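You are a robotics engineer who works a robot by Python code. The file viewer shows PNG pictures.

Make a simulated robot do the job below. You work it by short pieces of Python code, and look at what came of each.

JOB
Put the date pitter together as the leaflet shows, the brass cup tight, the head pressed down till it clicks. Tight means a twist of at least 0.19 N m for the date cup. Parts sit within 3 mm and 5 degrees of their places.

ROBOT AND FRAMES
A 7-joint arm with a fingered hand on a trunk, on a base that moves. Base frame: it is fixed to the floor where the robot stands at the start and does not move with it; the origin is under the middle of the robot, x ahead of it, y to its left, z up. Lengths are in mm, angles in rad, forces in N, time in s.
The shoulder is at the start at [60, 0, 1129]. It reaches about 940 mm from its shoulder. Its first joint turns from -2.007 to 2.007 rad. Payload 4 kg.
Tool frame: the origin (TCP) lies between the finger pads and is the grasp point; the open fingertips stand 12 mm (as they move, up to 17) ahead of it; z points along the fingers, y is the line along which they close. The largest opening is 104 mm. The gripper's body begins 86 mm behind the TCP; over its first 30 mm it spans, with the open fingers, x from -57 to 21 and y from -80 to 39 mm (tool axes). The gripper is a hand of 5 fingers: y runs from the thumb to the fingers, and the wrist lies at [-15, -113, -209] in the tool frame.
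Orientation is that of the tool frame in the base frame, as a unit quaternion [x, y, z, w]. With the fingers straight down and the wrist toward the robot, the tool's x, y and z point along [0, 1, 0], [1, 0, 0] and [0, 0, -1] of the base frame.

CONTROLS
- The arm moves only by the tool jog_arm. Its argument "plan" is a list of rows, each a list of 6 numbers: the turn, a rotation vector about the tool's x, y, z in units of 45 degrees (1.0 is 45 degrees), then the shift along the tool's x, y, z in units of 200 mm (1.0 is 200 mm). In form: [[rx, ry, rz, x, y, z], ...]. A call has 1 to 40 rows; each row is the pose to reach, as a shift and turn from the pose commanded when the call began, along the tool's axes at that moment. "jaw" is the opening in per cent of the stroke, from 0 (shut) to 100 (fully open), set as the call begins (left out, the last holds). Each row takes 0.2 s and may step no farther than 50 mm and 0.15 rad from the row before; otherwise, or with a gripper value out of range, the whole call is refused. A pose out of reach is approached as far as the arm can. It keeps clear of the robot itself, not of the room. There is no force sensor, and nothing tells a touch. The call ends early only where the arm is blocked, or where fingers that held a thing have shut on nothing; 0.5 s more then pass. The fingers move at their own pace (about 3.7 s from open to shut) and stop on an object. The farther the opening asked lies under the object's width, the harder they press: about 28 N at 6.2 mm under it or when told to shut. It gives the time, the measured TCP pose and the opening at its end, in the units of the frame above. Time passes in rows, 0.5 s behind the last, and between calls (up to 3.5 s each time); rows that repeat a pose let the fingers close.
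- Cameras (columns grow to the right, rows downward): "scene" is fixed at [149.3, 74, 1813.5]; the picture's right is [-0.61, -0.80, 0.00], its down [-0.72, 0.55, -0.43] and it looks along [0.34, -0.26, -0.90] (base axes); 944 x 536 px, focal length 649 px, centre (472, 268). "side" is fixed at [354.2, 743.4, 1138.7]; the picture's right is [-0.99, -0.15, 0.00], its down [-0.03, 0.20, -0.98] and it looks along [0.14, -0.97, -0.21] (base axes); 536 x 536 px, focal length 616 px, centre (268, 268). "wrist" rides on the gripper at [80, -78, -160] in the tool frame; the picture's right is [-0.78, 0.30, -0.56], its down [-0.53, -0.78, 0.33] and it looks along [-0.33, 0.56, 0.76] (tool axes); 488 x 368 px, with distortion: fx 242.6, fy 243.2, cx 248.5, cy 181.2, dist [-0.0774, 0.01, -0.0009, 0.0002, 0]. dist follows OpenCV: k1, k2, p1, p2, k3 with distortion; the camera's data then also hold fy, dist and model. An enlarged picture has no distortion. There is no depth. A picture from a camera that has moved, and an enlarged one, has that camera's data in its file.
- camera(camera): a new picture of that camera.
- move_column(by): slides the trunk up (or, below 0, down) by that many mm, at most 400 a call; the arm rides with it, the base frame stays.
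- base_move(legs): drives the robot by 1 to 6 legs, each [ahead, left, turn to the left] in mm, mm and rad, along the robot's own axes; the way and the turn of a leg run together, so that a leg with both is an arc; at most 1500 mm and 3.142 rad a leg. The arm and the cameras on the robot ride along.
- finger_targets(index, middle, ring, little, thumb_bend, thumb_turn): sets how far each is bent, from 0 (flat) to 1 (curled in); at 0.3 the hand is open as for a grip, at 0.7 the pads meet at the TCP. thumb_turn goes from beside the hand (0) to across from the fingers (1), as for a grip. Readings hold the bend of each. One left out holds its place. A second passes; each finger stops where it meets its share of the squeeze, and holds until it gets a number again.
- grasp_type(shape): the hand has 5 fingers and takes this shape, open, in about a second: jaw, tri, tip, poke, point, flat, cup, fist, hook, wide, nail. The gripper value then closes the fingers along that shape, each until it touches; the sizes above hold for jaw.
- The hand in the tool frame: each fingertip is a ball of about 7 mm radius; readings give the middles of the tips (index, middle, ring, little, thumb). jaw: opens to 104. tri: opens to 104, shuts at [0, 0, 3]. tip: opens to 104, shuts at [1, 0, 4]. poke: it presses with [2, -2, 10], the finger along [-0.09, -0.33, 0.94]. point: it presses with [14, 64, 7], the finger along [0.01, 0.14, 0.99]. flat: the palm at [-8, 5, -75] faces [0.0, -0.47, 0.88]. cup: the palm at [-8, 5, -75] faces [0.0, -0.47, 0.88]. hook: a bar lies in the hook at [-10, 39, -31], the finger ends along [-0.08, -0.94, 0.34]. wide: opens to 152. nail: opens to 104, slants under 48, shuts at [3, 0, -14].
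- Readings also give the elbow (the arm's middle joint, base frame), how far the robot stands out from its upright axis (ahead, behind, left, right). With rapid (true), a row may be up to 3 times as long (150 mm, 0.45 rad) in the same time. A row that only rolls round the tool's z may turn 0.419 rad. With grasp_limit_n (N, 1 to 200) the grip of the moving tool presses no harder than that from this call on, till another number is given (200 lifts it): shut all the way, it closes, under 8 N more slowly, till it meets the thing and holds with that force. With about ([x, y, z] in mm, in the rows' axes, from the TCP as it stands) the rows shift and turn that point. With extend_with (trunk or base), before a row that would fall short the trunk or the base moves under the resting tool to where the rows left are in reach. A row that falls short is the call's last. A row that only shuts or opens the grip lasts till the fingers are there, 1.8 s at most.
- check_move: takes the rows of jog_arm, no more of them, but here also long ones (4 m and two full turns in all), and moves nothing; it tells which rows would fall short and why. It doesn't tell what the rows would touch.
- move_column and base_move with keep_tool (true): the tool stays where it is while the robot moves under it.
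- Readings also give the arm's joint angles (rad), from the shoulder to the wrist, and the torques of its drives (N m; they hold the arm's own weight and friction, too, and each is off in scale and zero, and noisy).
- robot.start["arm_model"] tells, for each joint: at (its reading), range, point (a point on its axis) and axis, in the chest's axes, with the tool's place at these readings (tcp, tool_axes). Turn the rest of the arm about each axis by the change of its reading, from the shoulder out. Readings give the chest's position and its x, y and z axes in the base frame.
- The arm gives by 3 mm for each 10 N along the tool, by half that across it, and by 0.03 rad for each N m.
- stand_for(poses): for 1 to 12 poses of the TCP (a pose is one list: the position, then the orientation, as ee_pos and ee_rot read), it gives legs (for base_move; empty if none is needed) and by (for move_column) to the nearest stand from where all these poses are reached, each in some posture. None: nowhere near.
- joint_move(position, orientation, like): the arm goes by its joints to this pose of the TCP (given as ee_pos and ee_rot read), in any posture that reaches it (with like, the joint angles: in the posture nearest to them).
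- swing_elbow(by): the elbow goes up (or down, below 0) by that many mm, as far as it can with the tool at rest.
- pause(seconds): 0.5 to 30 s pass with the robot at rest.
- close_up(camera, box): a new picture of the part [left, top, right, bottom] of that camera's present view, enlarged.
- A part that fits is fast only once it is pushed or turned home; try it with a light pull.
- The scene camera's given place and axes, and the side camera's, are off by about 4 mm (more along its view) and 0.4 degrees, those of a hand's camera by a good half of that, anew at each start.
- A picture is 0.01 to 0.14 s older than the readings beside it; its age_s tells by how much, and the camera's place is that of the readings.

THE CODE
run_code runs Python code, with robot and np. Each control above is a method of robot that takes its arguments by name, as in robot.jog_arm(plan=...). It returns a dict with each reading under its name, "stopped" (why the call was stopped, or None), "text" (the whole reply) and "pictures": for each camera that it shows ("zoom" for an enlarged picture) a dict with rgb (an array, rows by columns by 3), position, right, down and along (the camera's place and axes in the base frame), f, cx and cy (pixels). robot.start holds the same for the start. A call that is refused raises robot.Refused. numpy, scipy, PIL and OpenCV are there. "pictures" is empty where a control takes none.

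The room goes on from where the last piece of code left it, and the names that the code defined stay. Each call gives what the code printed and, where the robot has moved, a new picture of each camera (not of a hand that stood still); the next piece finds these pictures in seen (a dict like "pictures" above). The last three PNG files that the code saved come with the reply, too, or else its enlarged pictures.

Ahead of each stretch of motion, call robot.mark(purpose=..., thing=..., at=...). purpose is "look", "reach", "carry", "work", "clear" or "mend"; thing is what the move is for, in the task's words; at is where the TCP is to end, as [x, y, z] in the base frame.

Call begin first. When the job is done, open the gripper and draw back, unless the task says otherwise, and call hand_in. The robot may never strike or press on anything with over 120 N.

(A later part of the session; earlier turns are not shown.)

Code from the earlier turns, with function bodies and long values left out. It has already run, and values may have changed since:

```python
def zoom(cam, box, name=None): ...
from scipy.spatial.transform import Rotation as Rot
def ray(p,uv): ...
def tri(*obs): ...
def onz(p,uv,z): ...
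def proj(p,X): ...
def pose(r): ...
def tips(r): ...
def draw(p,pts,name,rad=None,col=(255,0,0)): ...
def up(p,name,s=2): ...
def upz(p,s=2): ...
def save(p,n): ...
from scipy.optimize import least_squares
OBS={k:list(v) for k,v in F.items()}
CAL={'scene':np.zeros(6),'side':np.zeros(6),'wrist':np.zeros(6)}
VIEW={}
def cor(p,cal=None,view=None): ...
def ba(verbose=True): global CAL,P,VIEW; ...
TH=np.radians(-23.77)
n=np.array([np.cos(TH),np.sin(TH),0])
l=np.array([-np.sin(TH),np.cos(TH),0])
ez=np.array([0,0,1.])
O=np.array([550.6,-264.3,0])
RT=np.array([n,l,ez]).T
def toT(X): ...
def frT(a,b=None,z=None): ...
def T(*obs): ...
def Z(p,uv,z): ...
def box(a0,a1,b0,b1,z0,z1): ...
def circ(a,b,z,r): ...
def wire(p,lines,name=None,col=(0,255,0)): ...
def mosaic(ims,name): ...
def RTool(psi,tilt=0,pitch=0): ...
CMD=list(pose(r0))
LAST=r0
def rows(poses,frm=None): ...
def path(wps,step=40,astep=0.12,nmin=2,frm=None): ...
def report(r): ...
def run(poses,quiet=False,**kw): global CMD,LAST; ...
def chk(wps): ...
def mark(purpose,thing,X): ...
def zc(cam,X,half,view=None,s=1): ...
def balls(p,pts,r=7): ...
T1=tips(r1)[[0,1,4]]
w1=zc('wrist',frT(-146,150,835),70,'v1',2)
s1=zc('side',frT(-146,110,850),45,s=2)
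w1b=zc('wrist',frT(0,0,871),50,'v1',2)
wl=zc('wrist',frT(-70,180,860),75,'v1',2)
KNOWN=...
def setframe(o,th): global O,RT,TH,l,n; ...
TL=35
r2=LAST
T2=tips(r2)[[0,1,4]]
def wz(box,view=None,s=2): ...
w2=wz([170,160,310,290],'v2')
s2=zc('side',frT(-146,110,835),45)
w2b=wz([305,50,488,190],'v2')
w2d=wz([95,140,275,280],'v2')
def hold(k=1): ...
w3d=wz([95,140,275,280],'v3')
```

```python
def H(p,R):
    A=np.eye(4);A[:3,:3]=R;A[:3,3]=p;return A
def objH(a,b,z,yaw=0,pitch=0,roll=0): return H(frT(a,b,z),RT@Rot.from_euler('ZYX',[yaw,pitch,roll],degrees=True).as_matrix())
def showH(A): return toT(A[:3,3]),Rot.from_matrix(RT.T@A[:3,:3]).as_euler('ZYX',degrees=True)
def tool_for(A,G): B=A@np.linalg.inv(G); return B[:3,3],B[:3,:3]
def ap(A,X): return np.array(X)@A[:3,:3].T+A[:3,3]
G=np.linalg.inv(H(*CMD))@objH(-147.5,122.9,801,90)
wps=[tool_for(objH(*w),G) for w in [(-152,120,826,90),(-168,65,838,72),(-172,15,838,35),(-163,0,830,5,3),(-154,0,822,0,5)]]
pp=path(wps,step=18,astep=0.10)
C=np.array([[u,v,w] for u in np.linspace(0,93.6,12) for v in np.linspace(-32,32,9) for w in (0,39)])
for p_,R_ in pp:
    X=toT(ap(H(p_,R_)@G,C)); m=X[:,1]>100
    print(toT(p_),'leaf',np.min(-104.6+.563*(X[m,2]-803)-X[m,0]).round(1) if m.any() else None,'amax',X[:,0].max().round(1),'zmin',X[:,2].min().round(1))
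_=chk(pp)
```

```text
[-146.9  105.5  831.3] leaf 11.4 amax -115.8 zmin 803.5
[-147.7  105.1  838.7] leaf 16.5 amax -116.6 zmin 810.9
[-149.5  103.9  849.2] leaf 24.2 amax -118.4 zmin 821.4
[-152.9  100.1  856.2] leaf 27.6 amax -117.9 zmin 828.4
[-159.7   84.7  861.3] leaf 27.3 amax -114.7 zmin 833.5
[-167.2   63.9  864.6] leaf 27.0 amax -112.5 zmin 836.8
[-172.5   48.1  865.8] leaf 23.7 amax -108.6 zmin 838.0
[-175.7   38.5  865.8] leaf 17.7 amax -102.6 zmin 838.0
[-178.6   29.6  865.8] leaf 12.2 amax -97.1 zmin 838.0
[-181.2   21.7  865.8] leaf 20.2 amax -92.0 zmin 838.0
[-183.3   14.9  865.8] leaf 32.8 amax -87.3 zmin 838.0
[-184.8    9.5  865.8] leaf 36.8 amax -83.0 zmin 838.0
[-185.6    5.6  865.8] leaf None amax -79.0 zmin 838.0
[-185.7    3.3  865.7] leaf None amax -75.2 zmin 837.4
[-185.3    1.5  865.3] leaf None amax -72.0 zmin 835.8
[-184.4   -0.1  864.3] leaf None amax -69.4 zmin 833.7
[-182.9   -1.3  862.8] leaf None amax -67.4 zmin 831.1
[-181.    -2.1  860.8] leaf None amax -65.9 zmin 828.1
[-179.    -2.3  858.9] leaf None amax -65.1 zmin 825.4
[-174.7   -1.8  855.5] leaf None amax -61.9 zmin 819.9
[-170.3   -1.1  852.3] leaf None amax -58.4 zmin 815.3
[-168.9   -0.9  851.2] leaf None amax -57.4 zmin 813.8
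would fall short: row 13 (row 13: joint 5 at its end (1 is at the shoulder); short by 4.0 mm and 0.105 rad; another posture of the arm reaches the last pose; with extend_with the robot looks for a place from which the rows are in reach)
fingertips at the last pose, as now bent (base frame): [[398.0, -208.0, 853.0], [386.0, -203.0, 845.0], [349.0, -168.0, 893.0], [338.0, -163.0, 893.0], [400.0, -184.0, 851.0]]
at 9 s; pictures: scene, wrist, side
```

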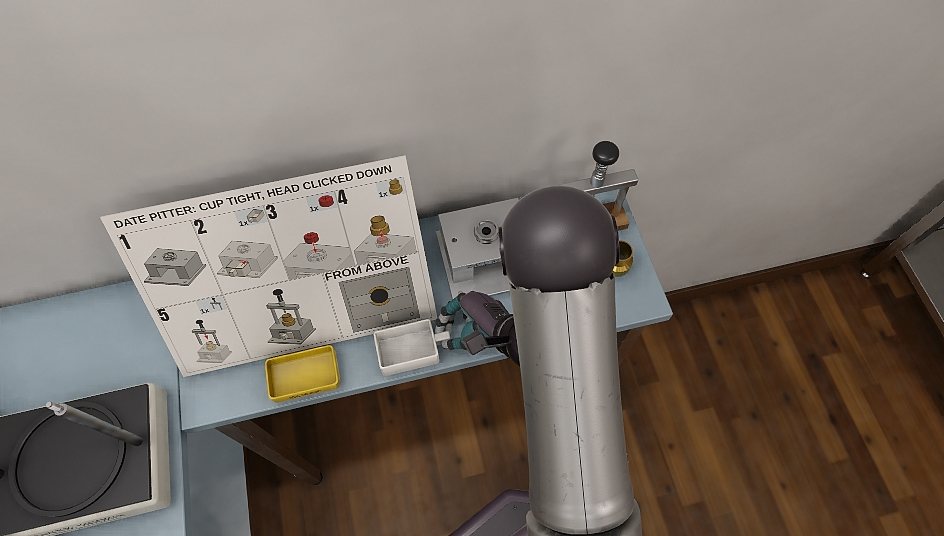

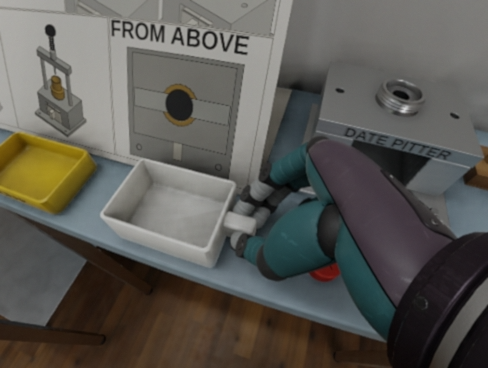

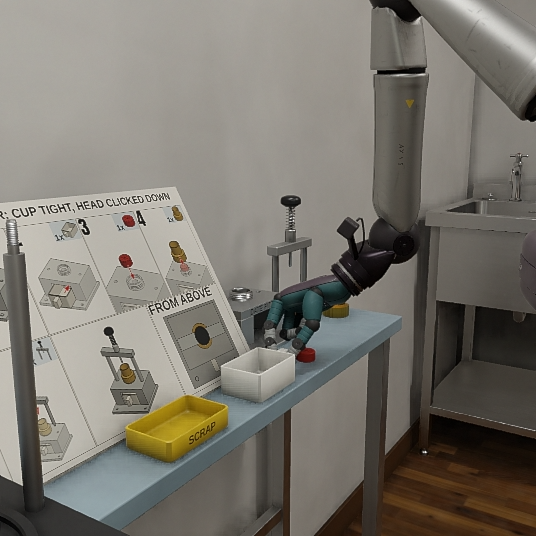

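```python
AM=robot.start['arm_model']; Q0=np.array(AM['at']); QR=np.array(AM['range']); AP=np.array(AM['point']); AX=np.array(AM['axis']); AX/=np.linalg.norm(AX,axis=1)[:,None]
def fk(q,chest=(1.5,-1.2,1129)):
    A=H(chest,np.eye(3));J=[]
    for i in range(7):
        J.append(ap(A,AP[i]))
        R=Rot.from_rotvec(AX[i]*(q[i]-Q0[i])).as_matrix(); A=A@H(AP[i]-R@AP[i],R)
    return A@H(AM['tcp'],np.array(AM['tool_axes']).T),np.array(J)
A,J=fk(LAST['joint angles']);print(toT(A[:3,3]),toT(J))
def ik(p,R,q0,q3=None,chest=(1.5,-1.2,1129),lim=False):
    def res(q):
        A,_=fk(q,chest); r=np.r_[(A[:3,3]-p)/100,Rot.from_matrix(A[:3,:3]@R.T).as_rotvec()*2,1e-3*(q-q0)]
        return r if q3 is None else np.r_[r,q[2]-q3]
    s=least_squares(res,np.clip(q0,QR[:,0]+1e-3,QR[:,1]-1e-3) if lim else q0,**({'bounds':(QR[:,0],QR[:,1])} if lim else {})); return s.x,s.cost
qn=np.array(LAST['joint angles'])
for q3 in (-0.8,-0.4,-0.14,0.3,0.7,1.1):
    q=qn.copy();print('q3',q3)
    for i,(p_,R_) in enumerate(pp+[tool_for(objH(-49.5,0,811),G)]):
        q,c=ik(p_,R_,q,q3)
        if i in(0,6,9,12,15,21,22): print('  ',i,q.round(2).tolist(),toT(fk(q)[1][3]),toT(fk(q)[1][5]))
```

```text
[-146.9  105.3  830.4] [[-553.3   44.  1029.1]
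 [-553.3   44.  1129.1]
 [-469.9   35.6 1192.4]
 [-275.4   16.2 1340.1]
 [-270.9    2.6 1229. ]
 [-261.5  -26.3  992.8]
 [-219.     5.5  947.3]]
q3 -0.8
   0 [-0.12, 1.21, -0.8, 2.16, 2.36, 1.38, -1.68] [-270.4  209.5 1252.1] [-260.3  -26.8  994. ]
   6 [-0.03, 1.06, -0.8, 2.36, 2.45, 1.31, -1.68] [-276.8  174.6 1299.5] [-321.4  -42.5 1028.5]
   9 [-0.12, 1.09, -0.8, 2.45, 2.72, 1.23, -1.55] [-285.6  201.4 1290.6] [-350.   -21.6 1028.5]
   12 [-0.3, 1.12, -0.8, 2.5, 3.0, 1.03, -1.35] [-316.   250.8 1282.2] [-359.7   13.6 1028.5]
   15 [-0.51, 1.08, -0.8, 2.47, 3.26, 0.64, -1.24] [-365.6  290.  1292.9] [-344.7   59.1 1030.6]
   21 [-0.61, 1.07, -0.8, 2.27, 4.3, 0.14, -1.97] [-392.9  306.5 1296.2] [-286.5  112.6 1024.8]
   22 [-0.47, 1.18, -0.8, 1.99, 4.79, 0.13, -2.46] [-347.5  294.5 1261.3] [-199.1  112.6 1001.5]
q3 -0.4
   0 [0.26, 0.98, -0.4, 2.16, 2.23, 1.07, -1.97] [-266.4   87.1 1325. ] [-260.3  -26.8  994. ]
   6 [0.37, 0.84, -0.4, 2.36, 2.41, 1.05, -2.0] [-293.7   55.  1363.6] [-321.4  -42.5 1028.5]
   9 [0.31, 0.85, -0.4, 2.45, 2.74, 1.06, -1.98] [-292.6   71.8 1361.1] [-350.   -21.5 1028.5]
   12 [0.14, 0.86, -0.4, 2.5, 3.13, 1.0, -1.88] [-298.1  115.7 1357.7] [-359.7   13.6 1028.5]
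   15 [-0.08, 0.84, -0.4, 2.47, 3.6, 0.77, -1.87] [-323.7  167.1 1363. ] [-344.6   59.2 1030.6]
   21 [-0.23, 0.86, -0.4, 2.27, 4.49, 0.5, -2.36] [-341.5  201.7 1358.9] [-286.5  112.6 1024.8]
   22 [-0.13, 0.98, -0.4, 1.99, 4.58, 0.49, -2.5] [-305.2  194.5 1325. ] [-199.1  112.6 1001.5]
q3 -0.14
   0 [0.51, 0.92, -0.14, 2.16, 2.21, 0.9, -2.12] [-276.2   15.8 1341.1] [-260.3  -26.8  994. ]
   6 [0.63, 0.79, -0.14, 2.36, 2.42, 0.92, -2.18] [-311.9   -9.3 1376.9] [-321.4  -42.5 1028.5]
   9 [0.58, 0.79, -0.14, 2.45, 2.79, 0.98, -2.2] [-307.8    3.  1375.2] [-350.   -21.5 1028.5]
   12 [0.42, 0.8, -0.14, 2.5, 3.2, 1.0, -2.14] [-301.8   42.7 1372.6] [-359.7   13.7 1028.5]
   15 [0.19, 0.78, -0.14, 2.47, 3.7, 0.87, -2.12] [-312.1   97.8 1377. ] [-344.6   59.2 1030.6]
   21 [0.03, 0.8, -0.14, 2.27, 4.46, 0.69, -2.44] [-320.3  139.3 1372.3] [-286.4  112.6 1024.9]
   22 [0.1, 0.93, -0.14, 1.99, 4.5, 0.68, -2.55] [-287.6  131.  1339.8] [-199.1  112.6 1001.5]
q3 0.3
   0 [0.94, 0.95, 0.3, 2.16, 2.24, 0.63, -2.42] [-307.6  -98.9 1333.3] [-260.3  -26.8  994. ]
   6 [1.07, 0.81, 0.3, 2.36, 2.53, 0.72, -2.52] [-352.6 -110.7 1370.5] [-321.4  -42.5 1028.5]
   9 [1.04, 0.82, 0.3, 2.45, 2.9, 0.88, -2.6] [-346.1 -105.3 1368.4] [-350.   -21.5 1028.5]
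   12 [0.89, 0.83, 0.3, 2.5, 3.3, 1.04, -2.54] [-323.9  -74.3 1365.5] [-359.7   13.7 1028.5]
   15 [0.65, 0.81, 0.3, 2.47, 3.78, 1.05, -2.45] [-307.   -16.4 1370.4] [-344.6   59.2 1030.6]
   21 [0.45, 0.83, 0.3, 2.27, 4.4, 0.99, -2.55] [-295.7   34.  1365.9] [-286.4  112.6 1024.9]
   22 [0.49, 0.95, 0.3, 1.98, 4.38, 0.98, -2.67] [-269.3   23.  1332.6] [-199.1  112.6 1001.6]
q3 0.7
   0 [1.32, 1.13, 0.7, 2.16, 2.56, 0.36, -3.01] [-358.8 -205.9 1278.3] [-260.3  -26.7  994. ]
   6 [1.47, 0.98, 0.7, 2.36, 2.81, 0.55, -3.05] [-409.8 -209.4 1323.3] [-321.4  -42.4 1028.6]
   9 [1.46, 1.0, 0.7, 2.45, 3.1, 0.83, -3.1] [-405.7 -211.6 1317.3] [-350.   -21.5 1028.6]
   12 [1.33, 1.02, 0.7, 2.5, 3.38, 1.12, -2.98] [-370.7 -192.6 1311.2] [-359.6   13.7 1028.6]
   15 [1.08, 1.0, 0.7, 2.47, 3.77, 1.28, -2.78] [-322.2 -137.1 1319.7] [-344.6   59.2 1030.6]
   21 [0.84, 1.0, 0.7, 2.27, 4.29, 1.31, -2.69] [-285.5  -76.7 1319.4] [-286.4  112.6 1024.9]
   22 [0.83, 1.11, 0.7, 1.98, 4.22, 1.29, -2.82] [-266.3  -83.5 1283.8] [-199.1  112.6 1001.6]
q3 1.1
   0 [1.69, 1.59, 1.1, 2.16, 3.85, 0.42, -4.7] [-451.1 -290.7 1122.4] [-260.2  -26.7  994.1]
   6 [1.87, 1.47, 1.1, 2.36, 3.57, 0.59, -4.22] [-512.3 -301.6 1166.3] [-321.3  -42.5 1028.7]
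   9 [1.91, 1.57, 1.1, 2.45, 3.45, 0.93, -4.02] [-528.3 -305.1 1130.2] [-349.9  -21.5 1028.6]
   12 [1.82, 1.66, 1.1, 2.5, 3.4, 1.32, -3.8] [-498.  -300.3 1098.4] [-359.6   13.7 1028.6]
   15 [1.53, 1.56, 1.1, 2.47, 3.58, 1.66, -3.39] [-401.3 -271.3 1131.5] [-344.5   59.2 1030.7]
   21 [1.21, 1.44, 1.1, 2.27, 4.03, 1.79, -2.98] [-309.7 -203.2 1174.3] [-286.4  112.6 1024.9]
   22 [1.14, 1.49, 1.1, 1.98, 3.93, 1.67, -3.1] [-291.6 -186.6 1158.1] [-199.1  112.6 1001.6]
at 9 s; pictures: none, as the robot has not moved
```

```python
def clear(pp):
    mn=1e9
    for p_,R_ in pp[2:]:
        X=toT(ap(H(p_,R_)@G,C)); m=X[:,1]>100
        if m.any(): mn=min(mn,np.min(-104.6+.563*(X[m,2]-803)-X[m,0]))
    return round(mn,1)
ins=[tool_for(objH(-127,0,820,0,5),G),tool_for(objH(-110,0,811.5),G),tool_for(objH(-49.5,0,811),G)]
V={'A':[(-152,120,826,90),(-170,65,842,72),(-175,15,842,35),(-163,0,830,5,3),(-154,0,822,0,5)],
'B':[(-152,120,830,90),(-160,85,875,70,5),(-160,35,880,35,12),(-158,2,840,3,8),(-154,0,822,0,5)],
'C':[(-152,120,830,90),(-150,45,850,80),(-152,-10,855,45,8),(-157,-3,836,8,7),(-154,0,822,0,5)],
'D':[(-152,120,830,90),(-155,70,885,70,15),(-150,20,900,35,28),(-155,0,850,4,12),(-154,0,822,0,5)]}
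PP={}
for k,v in V.items():
  for st,ast in((18,.1),(14,.065)):
    pp=path([tool_for(objH(*w),G) for w in v],step=st,astep=ast); PP[k,st]=pp
    if len(pp)>37: print(k,'long',len(pp)); continue
    print(k,len(pp),clear(pp),robot.check_move(plan=rows(pp+ins))['text'].split('\n')[0][:120])
  q=qn.copy()
  for i,(p_,R_) in enumerate(pp+ins):
    q,c=ik(p_,R_,q,lim=True)
    if i%5==0 or i>=len(pp)-1: print('    ',i,q.round(2).tolist(),toT(fk(q)[1][3]),round(c,5))
```

```text
A 22 17.2 every row is in reach
A 33 14.1 every row is in reach
     0 [0.51, 0.93, -0.14, 2.16, 2.21, 0.9, -2.12] [-275.3   15.8 1340. ] 0.0
     5 [0.52, 0.82, -0.15, 2.23, 2.22, 0.88, -2.09] [-298.7   16.8 1367.8] 0.0
     10 [0.56, 0.78, -0.21, 2.39, 2.48, 0.96, -2.14] [-310.5    8.4 1378.8] 0.0
     15 [0.39, 0.8, -0.3, 2.49, 2.86, 1.02, -2.06] [-301.4   51.1 1372.1] 0.0
     20 [-0.82, 1.74, -1.14, 2.51, 2.81, 1.05, -0.37] [-439.2  369.7 1070.1] 0.0
     25 [-0.88, 1.48, -1.09, 2.43, 2.6, 0.52, -0.14] [-457.7  379.2 1161.7] 0.0
     30 [-0.75, 1.23, -0.95, 2.29, 2.47, 0.11, -0.06] [-423.8  347.1 1247.1] 0.0
     32 [-0.73, 1.2, -0.93, 2.27, 2.46, 0.07, -0.06] [-417.8  341.2 1255.1] 0.0
     33 [-0.65, 1.18, -0.91, 2.19, 2.44, 0.02, -0.08] [-397.2  327.6 1262.3] 0.0
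     34 [-0.71, 1.33, -0.95, 2.17, 2.54, 0.1, -0.02] [-406.4  350.6 1212.7] 0.0
     35 [-0.55, 1.27, -0.9, 1.99, 2.48, -0.02, -0.08] [-362.1  318.1 1233.4] 0.0
B 23 7.3 every row is in reach
B 35 6.1 every row is in reach
     0 [0.51, 0.93, -0.14, 2.16, 2.21, 0.9, -2.12] [-275.2   15.8 1339.8] 0.0
     5 [0.51, 0.81, -0.15, 2.22, 2.18, 0.86, -2.07] [-301.9   18.6 1371.3] 0.0
     10 [0.4, 0.59, -0.21, 2.4, 2.53, 0.73, -2.11] [-358.2   46.1 1419.7] 0.0
     15 [-0.06, 0.59, -0.57, 2.45, 2.86, 0.63, -1.94] [-378.9  133.3 1419.2] 0.0
     20 [-0.57, 0.8, -0.98, 2.43, 2.86, 0.4, -1.4] [-415.5  252.8 1374. ] 0.0
     25 [-0.7, 0.96, -1.02, 2.38, 2.86, 0.21, -0.96] [-425.3  301.6 1328.6] 0.0
     30 [-0.7, 1.09, -0.93, 2.3, 2.86, 0.03, -0.61] [-415.7  321.7 1291.9] 0.0
     34 [-0.71, 1.18, -0.91, 2.27, 2.86, 0.05, -0.47] [-413.8  336.2 1262.3] 0.0
     35 [-0.65, 1.18, -0.9, 2.19, 2.84, 0.01, -0.49] [-396.3  326.3 1264. ] 0.0
     36 [-0.69, 1.3, -0.92, 2.17, 2.86, 0.09, -0.36] [-400.9  345.1 1222.4] 0.0
     37 [-0.55, 1.27, -0.91, 1.99, 2.81, -0.01, -0.41] [-362.9  319.3 1231.8] 0.0
C 26 13.0 every row is in reach
C 37 9.1 every row is in reach
     0 [0.51, 0.93, -0.14, 2.16, 2.21, 0.9, -2.12] [-275.2   15.8 1339.8] 0.0
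     5 [0.52, 0.82, -0.15, 2.21, 2.16, 0.87, -2.07] [-298.9   16.2 1367.9] 0.0
     10 [0.64, 0.77, -0.22, 2.23, 2.09, 0.89, -1.99] [-316.9  -10.5 1381.5] 0.0
     15 [0.57, 0.7, -0.27, 2.33, 2.44, 0.8, -2.04] [-330.7    9.9 1397.1] 0.0
     20 [0.17, 0.71, -0.52, 2.41, 2.86, 0.72, -1.94] [-331.5   99.3 1394.2] 0.0
     25 [-0.5, 1.07, -0.98, 2.42, 2.86, 0.58, -1.1] [-365.9  286.7 1298. ] 0.0
     30 [-0.68, 1.13, -0.96, 2.34, 2.86, 0.21, -0.68] [-407.8  325.8 1277.3] 0.0
     35 [-0.71, 1.18, -0.91, 2.28, 2.86, 0.06, -0.48] [-413.7  336.  1262.7] 0.0
     36 [-0.71, 1.18, -0.91, 2.27, 2.86, 0.05, -0.47] [-413.8  336.2 1262.2] 0.0
     37 [-0.65, 1.18, -0.9, 2.19, 2.84, 0.01, -0.49] [-396.3  326.3 1264. ] 0.0
     38 [-0.69, 1.3, -0.92, 2.17, 2.86, 0.09, -0.36] [-400.9  345.1 1222.4] 0.0
     39 [-0.55, 1.27, -0.91, 1.99, 2.81, -0.01, -0.41] [-362.9  319.3 1231.8] 0.0
D 26 8.4 every row is in reach
D long 38
     0 [0.51, 0.93, -0.14, 2.16, 2.21, 0.9, -2.12] [-275.1   15.8 1339.7] 0.0
     5 [0.51, 0.81, -0.15, 2.21, 2.17, 0.86, -2.07] [-300.8   18.7 1370.2] 0.0
     10 [0.33, 0.54, -0.24, 2.36, 2.5, 0.57, -2.12] [-375.7   58.6 1430.4] 0.0
     15 [-0.12, 0.48, -0.6, 2.36, 2.86, 0.31, -2.11] [-413.5  127.5 1439. ] 0.0
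     20 [-0.51, 0.61, -0.92, 2.27, 2.86, -0.0, -1.74] [-431.1  204.3 1415.3] 0.0
     25 [-0.6, 0.74, -0.98, 2.26, 2.86, -0.09, -1.37] [-427.8  243.7 1387.8] 0.0
     30 [-0.63, 0.93, -0.95, 2.27, 2.86, -0.06, -0.9] [-411.9  286.3 1338.6] 0.0
     35 [-0.7, 1.15, -0.91, 2.28, 2.86, 0.04, -0.51] [-412.4  331.2 1271.2] 0.0
     37 [-0.71, 1.18, -0.91, 2.27, 2.86, 0.05, -0.47] [-413.8  336.2 1262.3] 0.0
     38 [-0.65, 1.18, -0.9, 2.19, 2.84, 0.01, -0.49] [-396.3  326.3 1264. ] 0.0
     39 [-0.69, 1.3, -0.92, 2.17, 2.86, 0.09, -0.36] [-400.9  345.1 1222.4] 0.0
     40 [-0.55, 1.27, -0.91, 1.99, 2.81, -0.01, -0.41] [-362.9  319.3 1231.8] 0.0
at 9 s; pictures: scene, wrist, side
```

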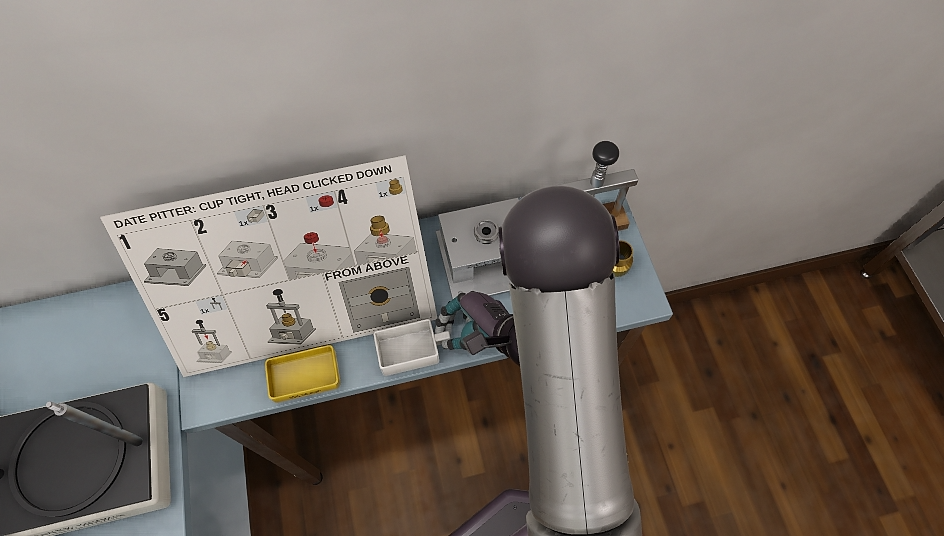

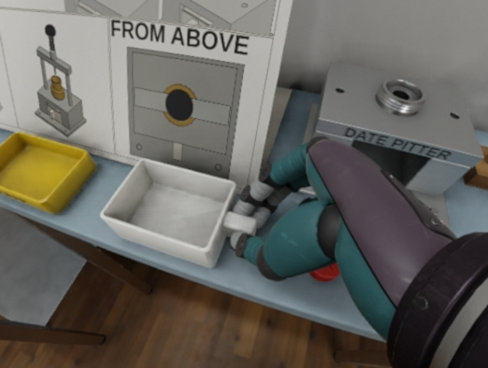

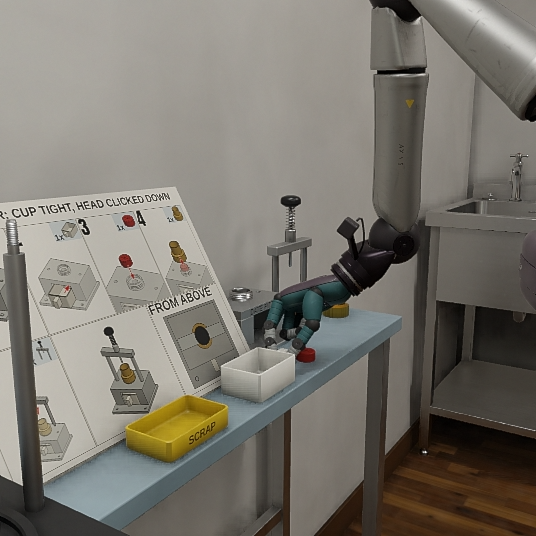

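```python
v=[(-153,119,830,90),(-170,65,878,72,4),(-172,18,884,36,11),(-164,0,848,4,8),(-158,0,827,0,5)]
pp=path([tool_for(objH(*w),G) for w in v],step=17,astep=0.085)
txt=robot.check_move(plan=rows(pp+ins))['text'];print(len(pp),clear(pp),txt)
if txt.startswith('every') and clear(pp)>15:
    mark('carry','drawer',ins[-1][0])
    r=run(pp); r4=r
    w4=wz([95,140,275,280],'v4'); save(w4,'a.png')
```

```text
27 20.4 every row is in reach
fingertips at the last pose, as now bent (base frame): [[492.0, -249.0, 842.0], [480.0, -244.0, 833.0], [440.0, -208.0, 876.0], [428.0, -203.0, 875.0], [494.0, -225.0, 839.0]]
t 15.5 stopped None | T [-174.8   -0.5  857.9] err [-1.9  0.4  1.7] rot err(mrad,T) [-0.1  0.9  0.6] | grip 8.3
  q [-0.723, 1.159, -0.923, 2.295, 2.88, 0.054, -0.503] tau [0.65, -11.04, -5.08, 0.1, 0.12, -0.43, 0.06] elbowT [-419.7  336.  1269.8] chest [1.8, 1.7, 1129.0]
  tips [[9.0, 10.0, 3.8], [-7.9, 10.2, 3.3], [-24.3, -4.3, -65.4], [-37.2, -5.7, -69.4], [0.0, -13.1, 2.3]] bend [0.68, 0.68, 1.0, 1.0, 0.65, 1.0]
at 16 s; pictures: scene, wrist, side, a.png
```

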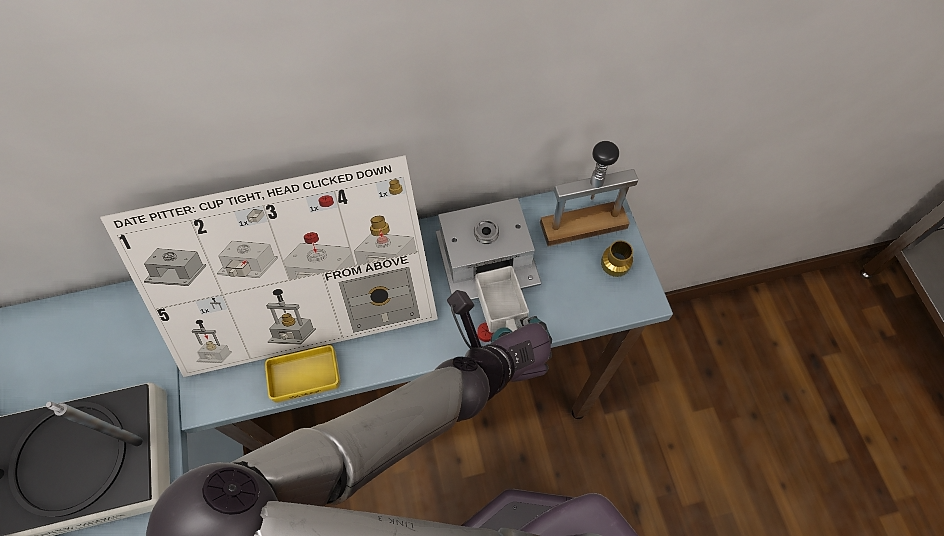

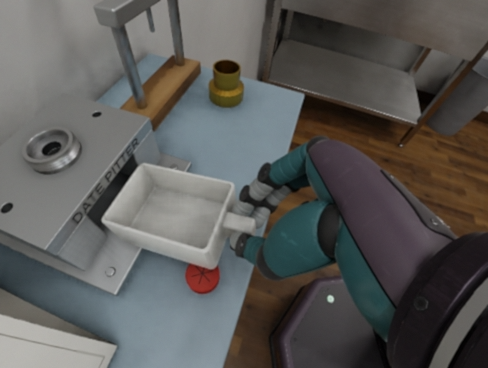

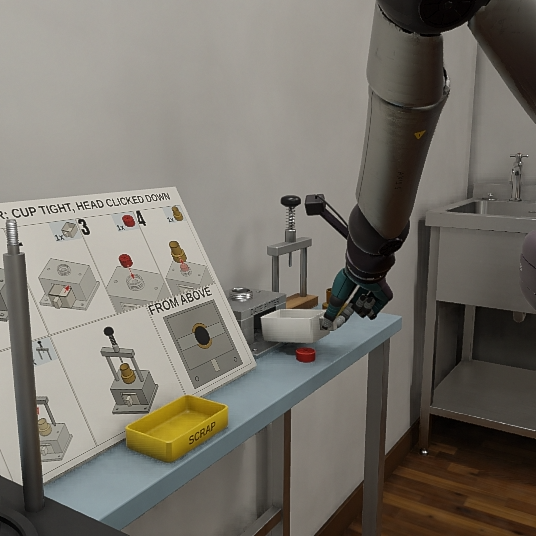

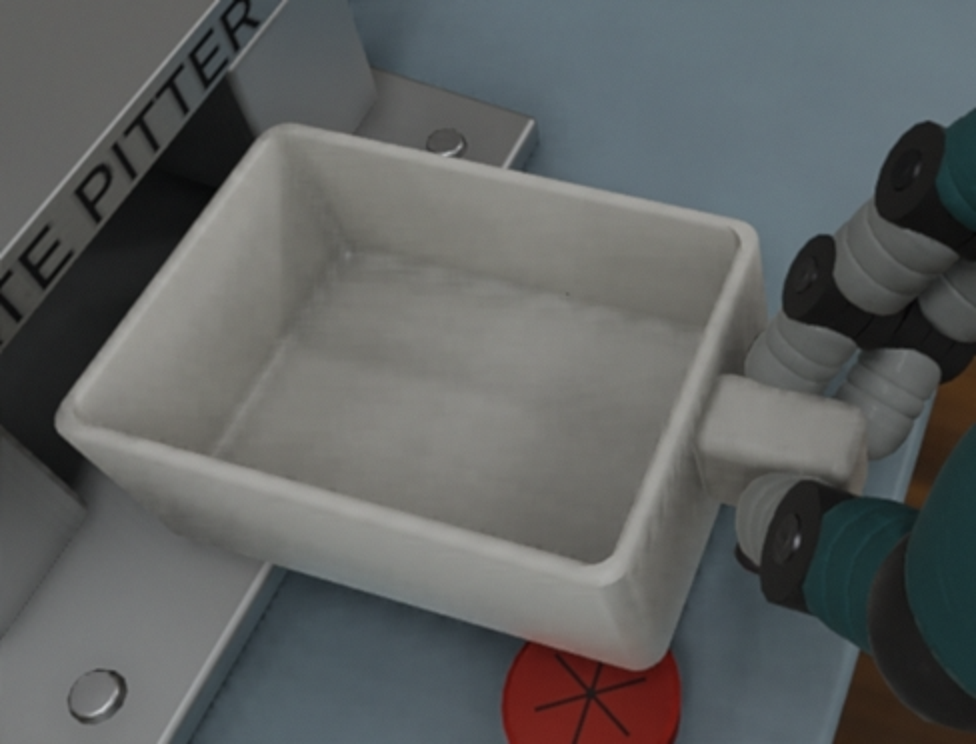

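```python
c4=zc('scene',frT(-100,0,840),45); s4=zc('side',frT(-110,0,840),45,s=2); w4b=wz([0,80,170,260],'v4')
save(c4,'a.png');save(s4,'b.png');save(w4b,'c.png')
w4h=wz([90,0,260,130],'v4')
```

```text
at 16 s; pictures: a.png, b.png, c.png
```

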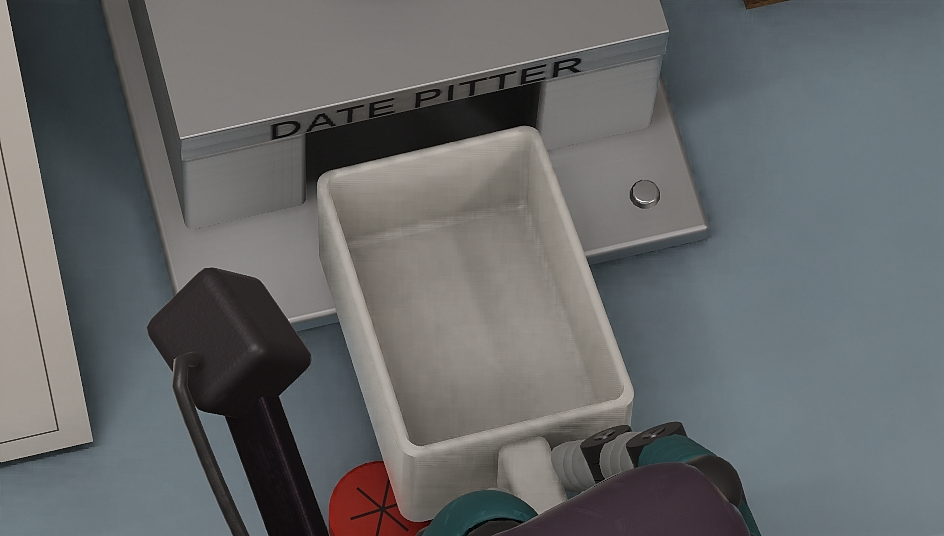

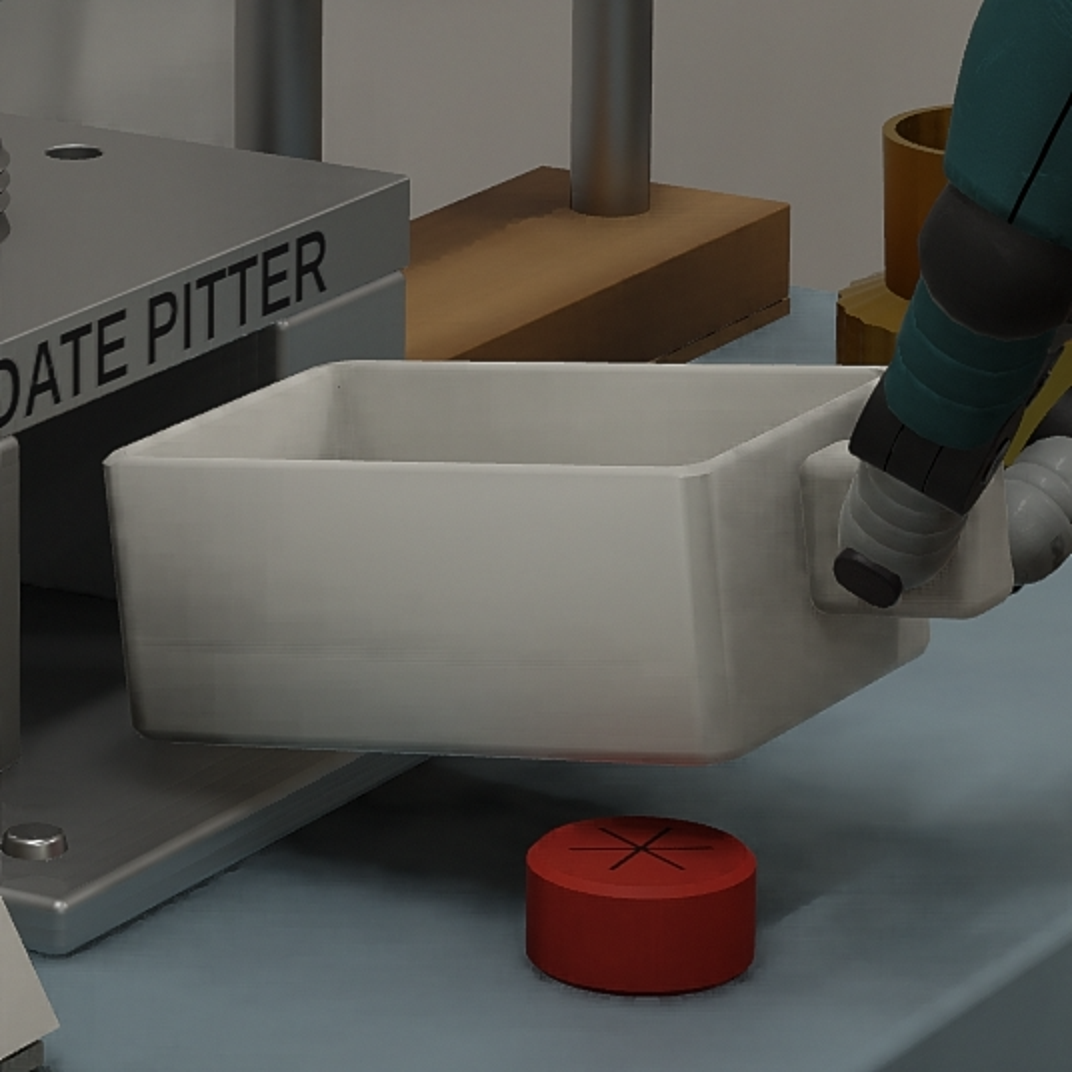

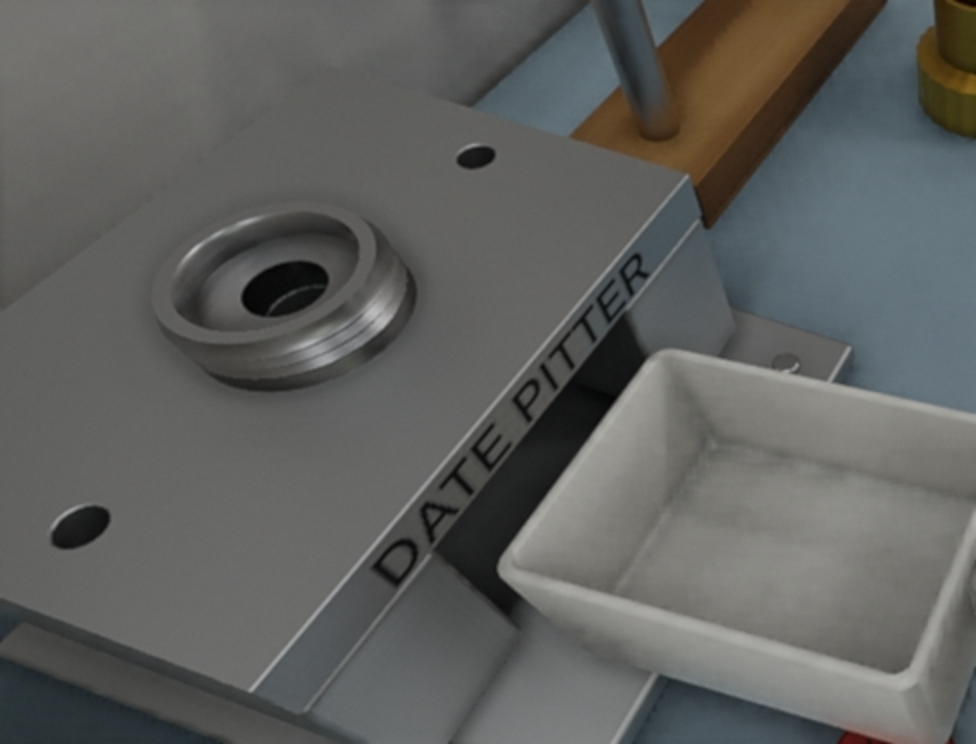

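```python
add={'hole L':[(w2b,(172,252)),(w4b,(80,526))],'hole R':[(w2b,(764,361)),(w4b,(476,156))],'base top front L':[(w2b,(68,393)),(w4b,(250,691))],'base top front R':[(w2b,(924,568)),(w4b,(688,176))],
'base top back L':[(w2b,(126,110))],'boss top':[(w2b,(497,242)),(w4b,(266,271))],'screw L':[(w4,(95,696))],'screw R':[(w4,(445,141))],'red top':[(w4,(591,694))],'plate corner R top':[(w4,(533,120))],
'drawer farL':[(w2d,(281,103))],'drawer farR':[(w2d,(753,223))],'drawer nearR':[(w2d,(613,568))],'drawer nearL':[(w2d,(62,394))]}
for k,v in add.items(): OBS[k]+=v
OBS['d4 BL']=[(c4,(323,178)),(s4,(113,458)),(w4,(66,422))]
OBS['d4 BR']=[(c4,(533,131)),(s4,(337,364)),(w4,(280,130))]
OBS['d4 FR']=[(c4,(628,398)),(w4,(745,227))]
OBS['d4 FL']=[(c4,(410,451)),(s4,(692,471)),(w4,(608,571))]
ba(False)
for c,v in {**CAL,**VIEW}.items(): print(c,np.degrees(v[:3]).round(2).tolist(),v[3:])
for k in P: print(k,toT(P[k]),tri(*[(cor(p),uv) for p,uv in OBS[k]])[1])
def kabsch(A,B):
    A=np.array(A,float);B=np.array(B,float);R,_=Rot.align_vectors(B-B.mean(0),A-A.mean(0));R=R.as_matrix();return H(B.mean(0)-R@A.mean(0),R)
RIM=[(91.6,30.2,39),(91.6,-30.2,39),(2,-30.2,39),(2,30.2,39)]
Ad=kabsch(RIM,[P['d4 '+k] for k in('BL','BR','FR','FL')]);print(showH(Ad))
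```

```text
scene [0.17, -0.07, 0.2] [ 1.9 -2.  -8.4]
side [0.16, -0.06, -0.11] [2.1 1.3 2.1]
wrist [-0.1, -0.2, -0.07] [-1.1  0.3 -0.6]
v0 [-0.1, -0.04, -0.06] [0.3 0.1 0.1]
v1 [0.04, 0.01, -0.06] [-0.2 -0.1  0.1]
v2 [-0.03, -0.04, 0.05] [ 0.1  0.3 -0.6]
v4 [0.04, -0.01, 0.04] [-0.4 -0.1  0.4]
base top front L [-49.9  70.3 870.3] [0.4, 0.1, 0.1, 0.3, 0.1]
base top front R [-49.9 -69.1 870.2] [0.2, 0.0, 0.1, 0.1, 0.2]
hole R [ -0.2 -54.5 870.4] [0.2, 0.3, 0.3, 0.1, 0.1, 0.3]
boss top [ -0.6   0.5 884.5] [0.6, 0.6, 0.9, 0.3, 0.1, 0.6]
screw R [-70.1 -61.6 810.3] [0.1, 0.1, 0.1, 0.2]
plate corner R top [-84.1 -76.3 808.1] [0.2, 0.5, 0.5, 0.4]
tunnel R bottom [-49.4 -34.3 809.7] [0.5, 0.7, 1.2]
red top [-148.6   37.2  815.9] [0.2, 0.1, 0.1, 0.1]
cup top [ -76.6 -214.7  850.5] [0.6, 0.1, 0.5]
knob [   9.5 -184.1 1020.9] [0.1, 0.2, 0.2]
punch tip [   9.6 -184.1  892.5] [0.6, 0.1, 0.7]
wood R front top [ -15.7 -258.4  820.2] [0.1, 0.6, 0.5]
drawer nearL [-177.3  214.9  840.1] [0.1, 0.2, 0.5, 0.3, 0.2]
drawer farL [-117.   214.9  840.1] [0.7, 0.4, 0.6, 0.2, 0.5]
drawer farR [-116.8  125.6  840.1] [0.5, 0.1, 0.8, 0.5, 0.8]
drawer nearR [-177.4  125.4  840.1] [0.5, 0.1, 0.2, 0.2, 0.3]
hole L [ -0.1  55.4 870.3] [0.1, 0.1, 0.1, 0.1, 0.1]
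base top back L [ 54.2  70.1 870.3] [0.2, 0.1, 0.0, 0.2]
base top back R [ 53.6 -69.5 870.3] [0.3, 0.3]
screw L [-70.3  62.6 810.3] [0.3, 0.1, 0.3, 0.1]
plate corner L top [-84.   77.2 808. ] [0.1, 0.1]
tunnel L bottom [-49.2  34.8 810.3] [0.7, 0.7]
d4 BL [-64.1  33.3 854.3] [0.4, 0.1, 0.5]
d4 BR [-63.2 -27.2 853.1] [0.2, 0.2, 0.3]
d4 FR [-150.9  -28.9  865.9] [0.4, 0.4]
d4 FL [-152.1   31.3  866.2] [0.2, 0.1, 0.3]
(array([-159.3,    1.6,  827.8]), array([1.2, 8. , 0.7]))
at 16 s; pictures: none, as the robot has not moved
```

```python
setframe(frT(-0.15,0.45,0),-23.68)
G=np.linalg.inv(H(*CMD))@Ad
v=[(-152,0,820.7,0,5),(-128,0,820.3,0,5),(-110,0,812.3,0,0),(-95,0,812,0,0)]
pp=path([tool_for(objH(*w),G) for w in v],step=8,astep=0.03)
txt=robot.check_move(plan=rows(pp))['text'];print(len(pp),txt)
if txt.startswith('every'):
    r=run(pp)
    c5=zc('scene',frT(-70,0,840),45); s5=zc('side',frT(-80,0,840),45,s=2); w5=wz([95,140,275,280],'v5')
    save(c5,'a.png');save(s5,'b.png');save(w5,'c.png')
```

```text
13 every row is in reach
fingertips at the last pose, as now bent (base frame): [[450.0, -232.0, 842.0], [437.0, -226.0, 833.0], [394.0, -189.0, 876.0], [383.0, -182.0, 872.0], [452.0, -207.0, 838.0]]
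t 18.5 stopped None | T [-113.4   -1.7  840.2] err [-1.   0.2  1.9] rot err(mrad,T) [-3.8  1.   0.7] | grip 8.8
  q [-0.721, 1.379, -0.963, 2.131, 2.51, 0.086, 0.086] tau [1.22, -11.69, -5.92, 0.35, 0.18, -1.16, 0.03] elbowT [-412.   355.8 1196.1] chest [2.0, 1.7, 1129.3]
  tips [[8.0, 9.6, 3.4], [-7.9, 10.2, 3.3], [-24.3, -4.3, -65.4], [-37.2, -5.7, -69.4], [0.0, -13.1, 2.3]] bend [0.69, 0.68, 1.0, 1.0, 0.65, 1.0]
at 18 s; pictures: scene, wrist, side, a.png, b.png, c.png
```

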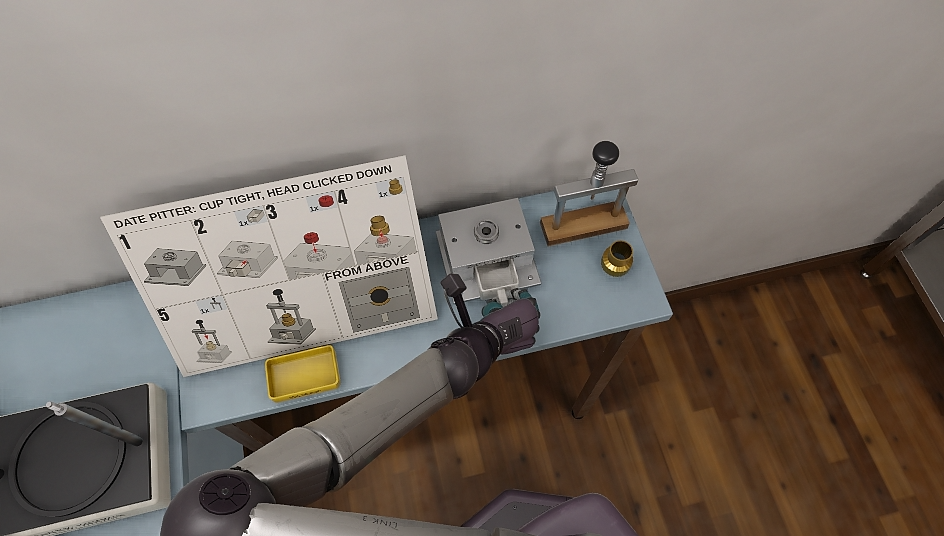

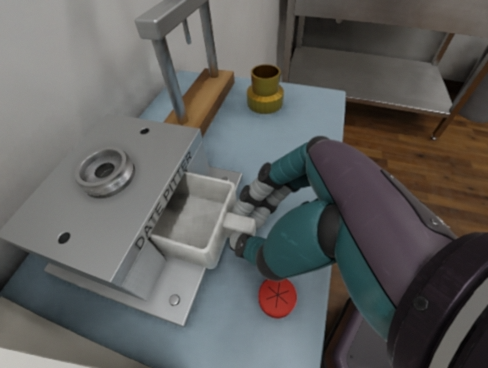

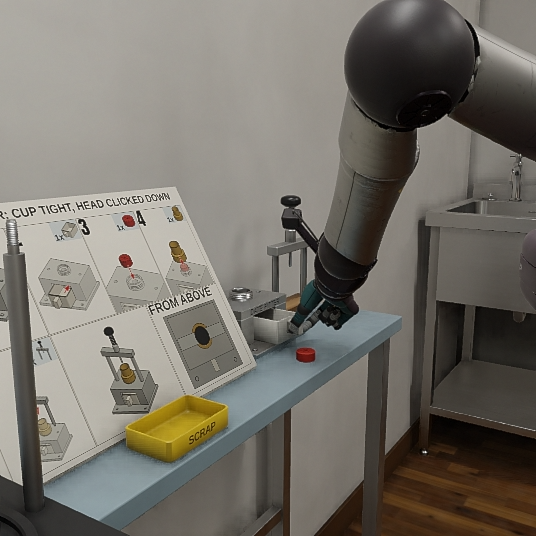

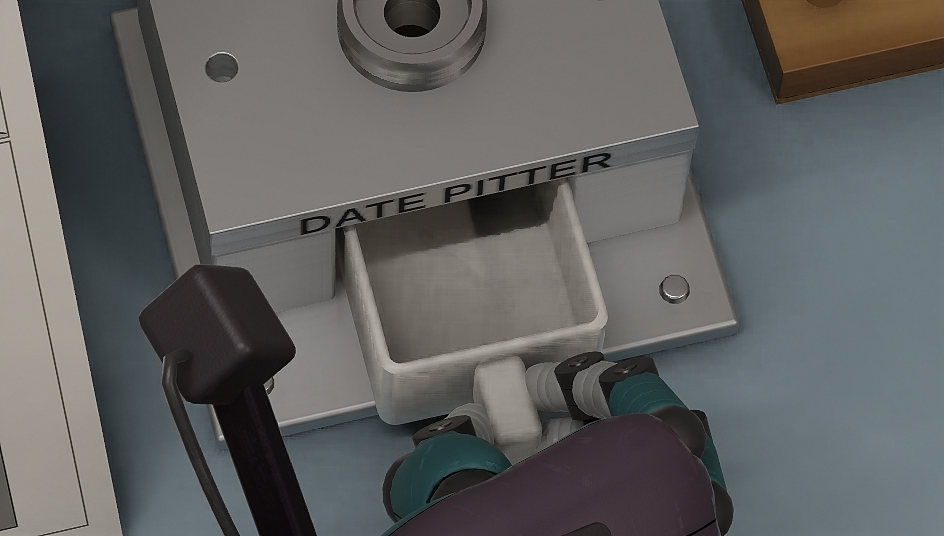

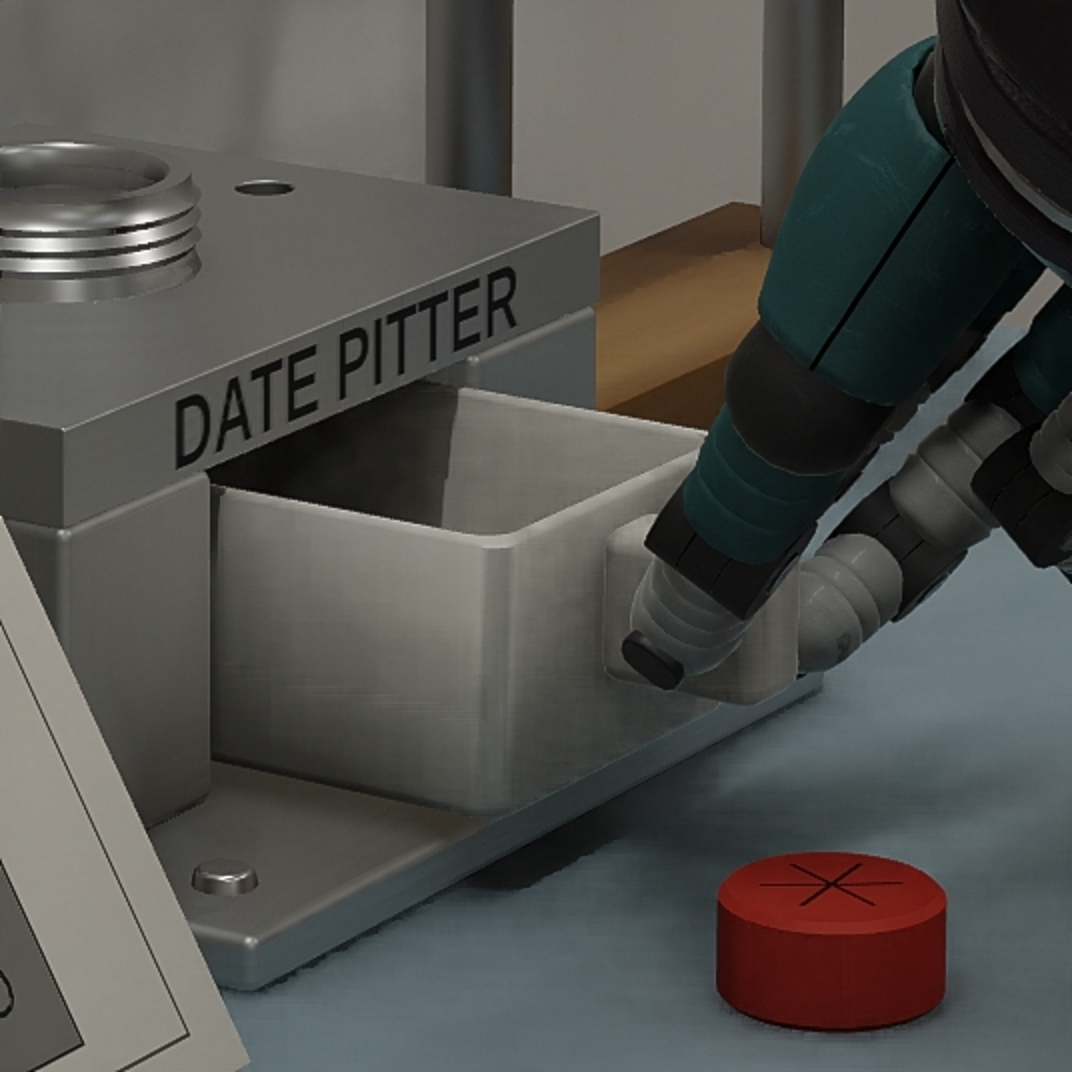

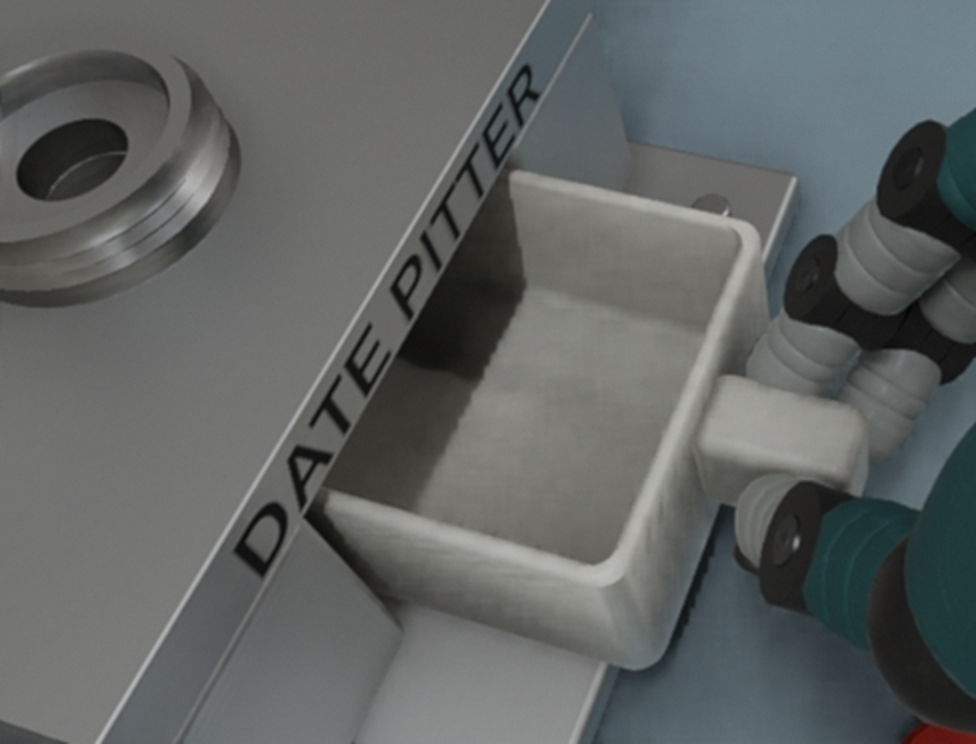

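```python
print(T((c5,(388,368)),(s5,(497,541))),Z(c5,(603,324),851))
w5c=wz([225,50,305,125],'v5'); w5h=wz([130,0,250,140],'v5'); w5b=wz([0,100,210,290],'v5')
pp=path([tool_for(objH(*w),G) for w in [(-60,0,811.3),(-48.3,0,810)]],step=8,astep=0.03)
mark('work','drawer',pp[-1][0])
r=run(pp)
c6=zc('scene',frT(-50,0,840),45); s6=zc('side',frT(-60,0,840),45,s=2); w6=wz([150,140,290,280],'v6')
save(c6,'a.png');save(s6,'b.png');save(w6,'c.png')
```

```text
(array([-92.8,  30.1, 851.9]), [0.1, 0.1]) [-93.6 -31.  851. ]
t 20.6 stopped None | T [-67.6  -1.9 837.6] err [-1.8 -0.   1.3] rot err(mrad,T) [-3.2  1.2 -1.2] | grip 8.7
  q [-0.597, 1.337, -0.934, 1.991, 2.445, 0.002, 0.061] tau [0.85, -13.77, -6.83, -1.47, -0.01, -0.63, -0.01] elbowT [-373.   330.5 1210.5] chest [1.8, 1.6, 1129.4]
  tips [[8.0, 9.6, 3.4], [-7.9, 10.2, 3.3], [-24.3, -4.3, -65.4], [-37.2, -5.7, -69.4], [0.0, -13.1, 2.3]] bend [0.69, 0.68, 1.0, 1.0, 0.65, 1.0]
at 21 s; pictures: scene, wrist, side, a.png, b.png, c.png
```

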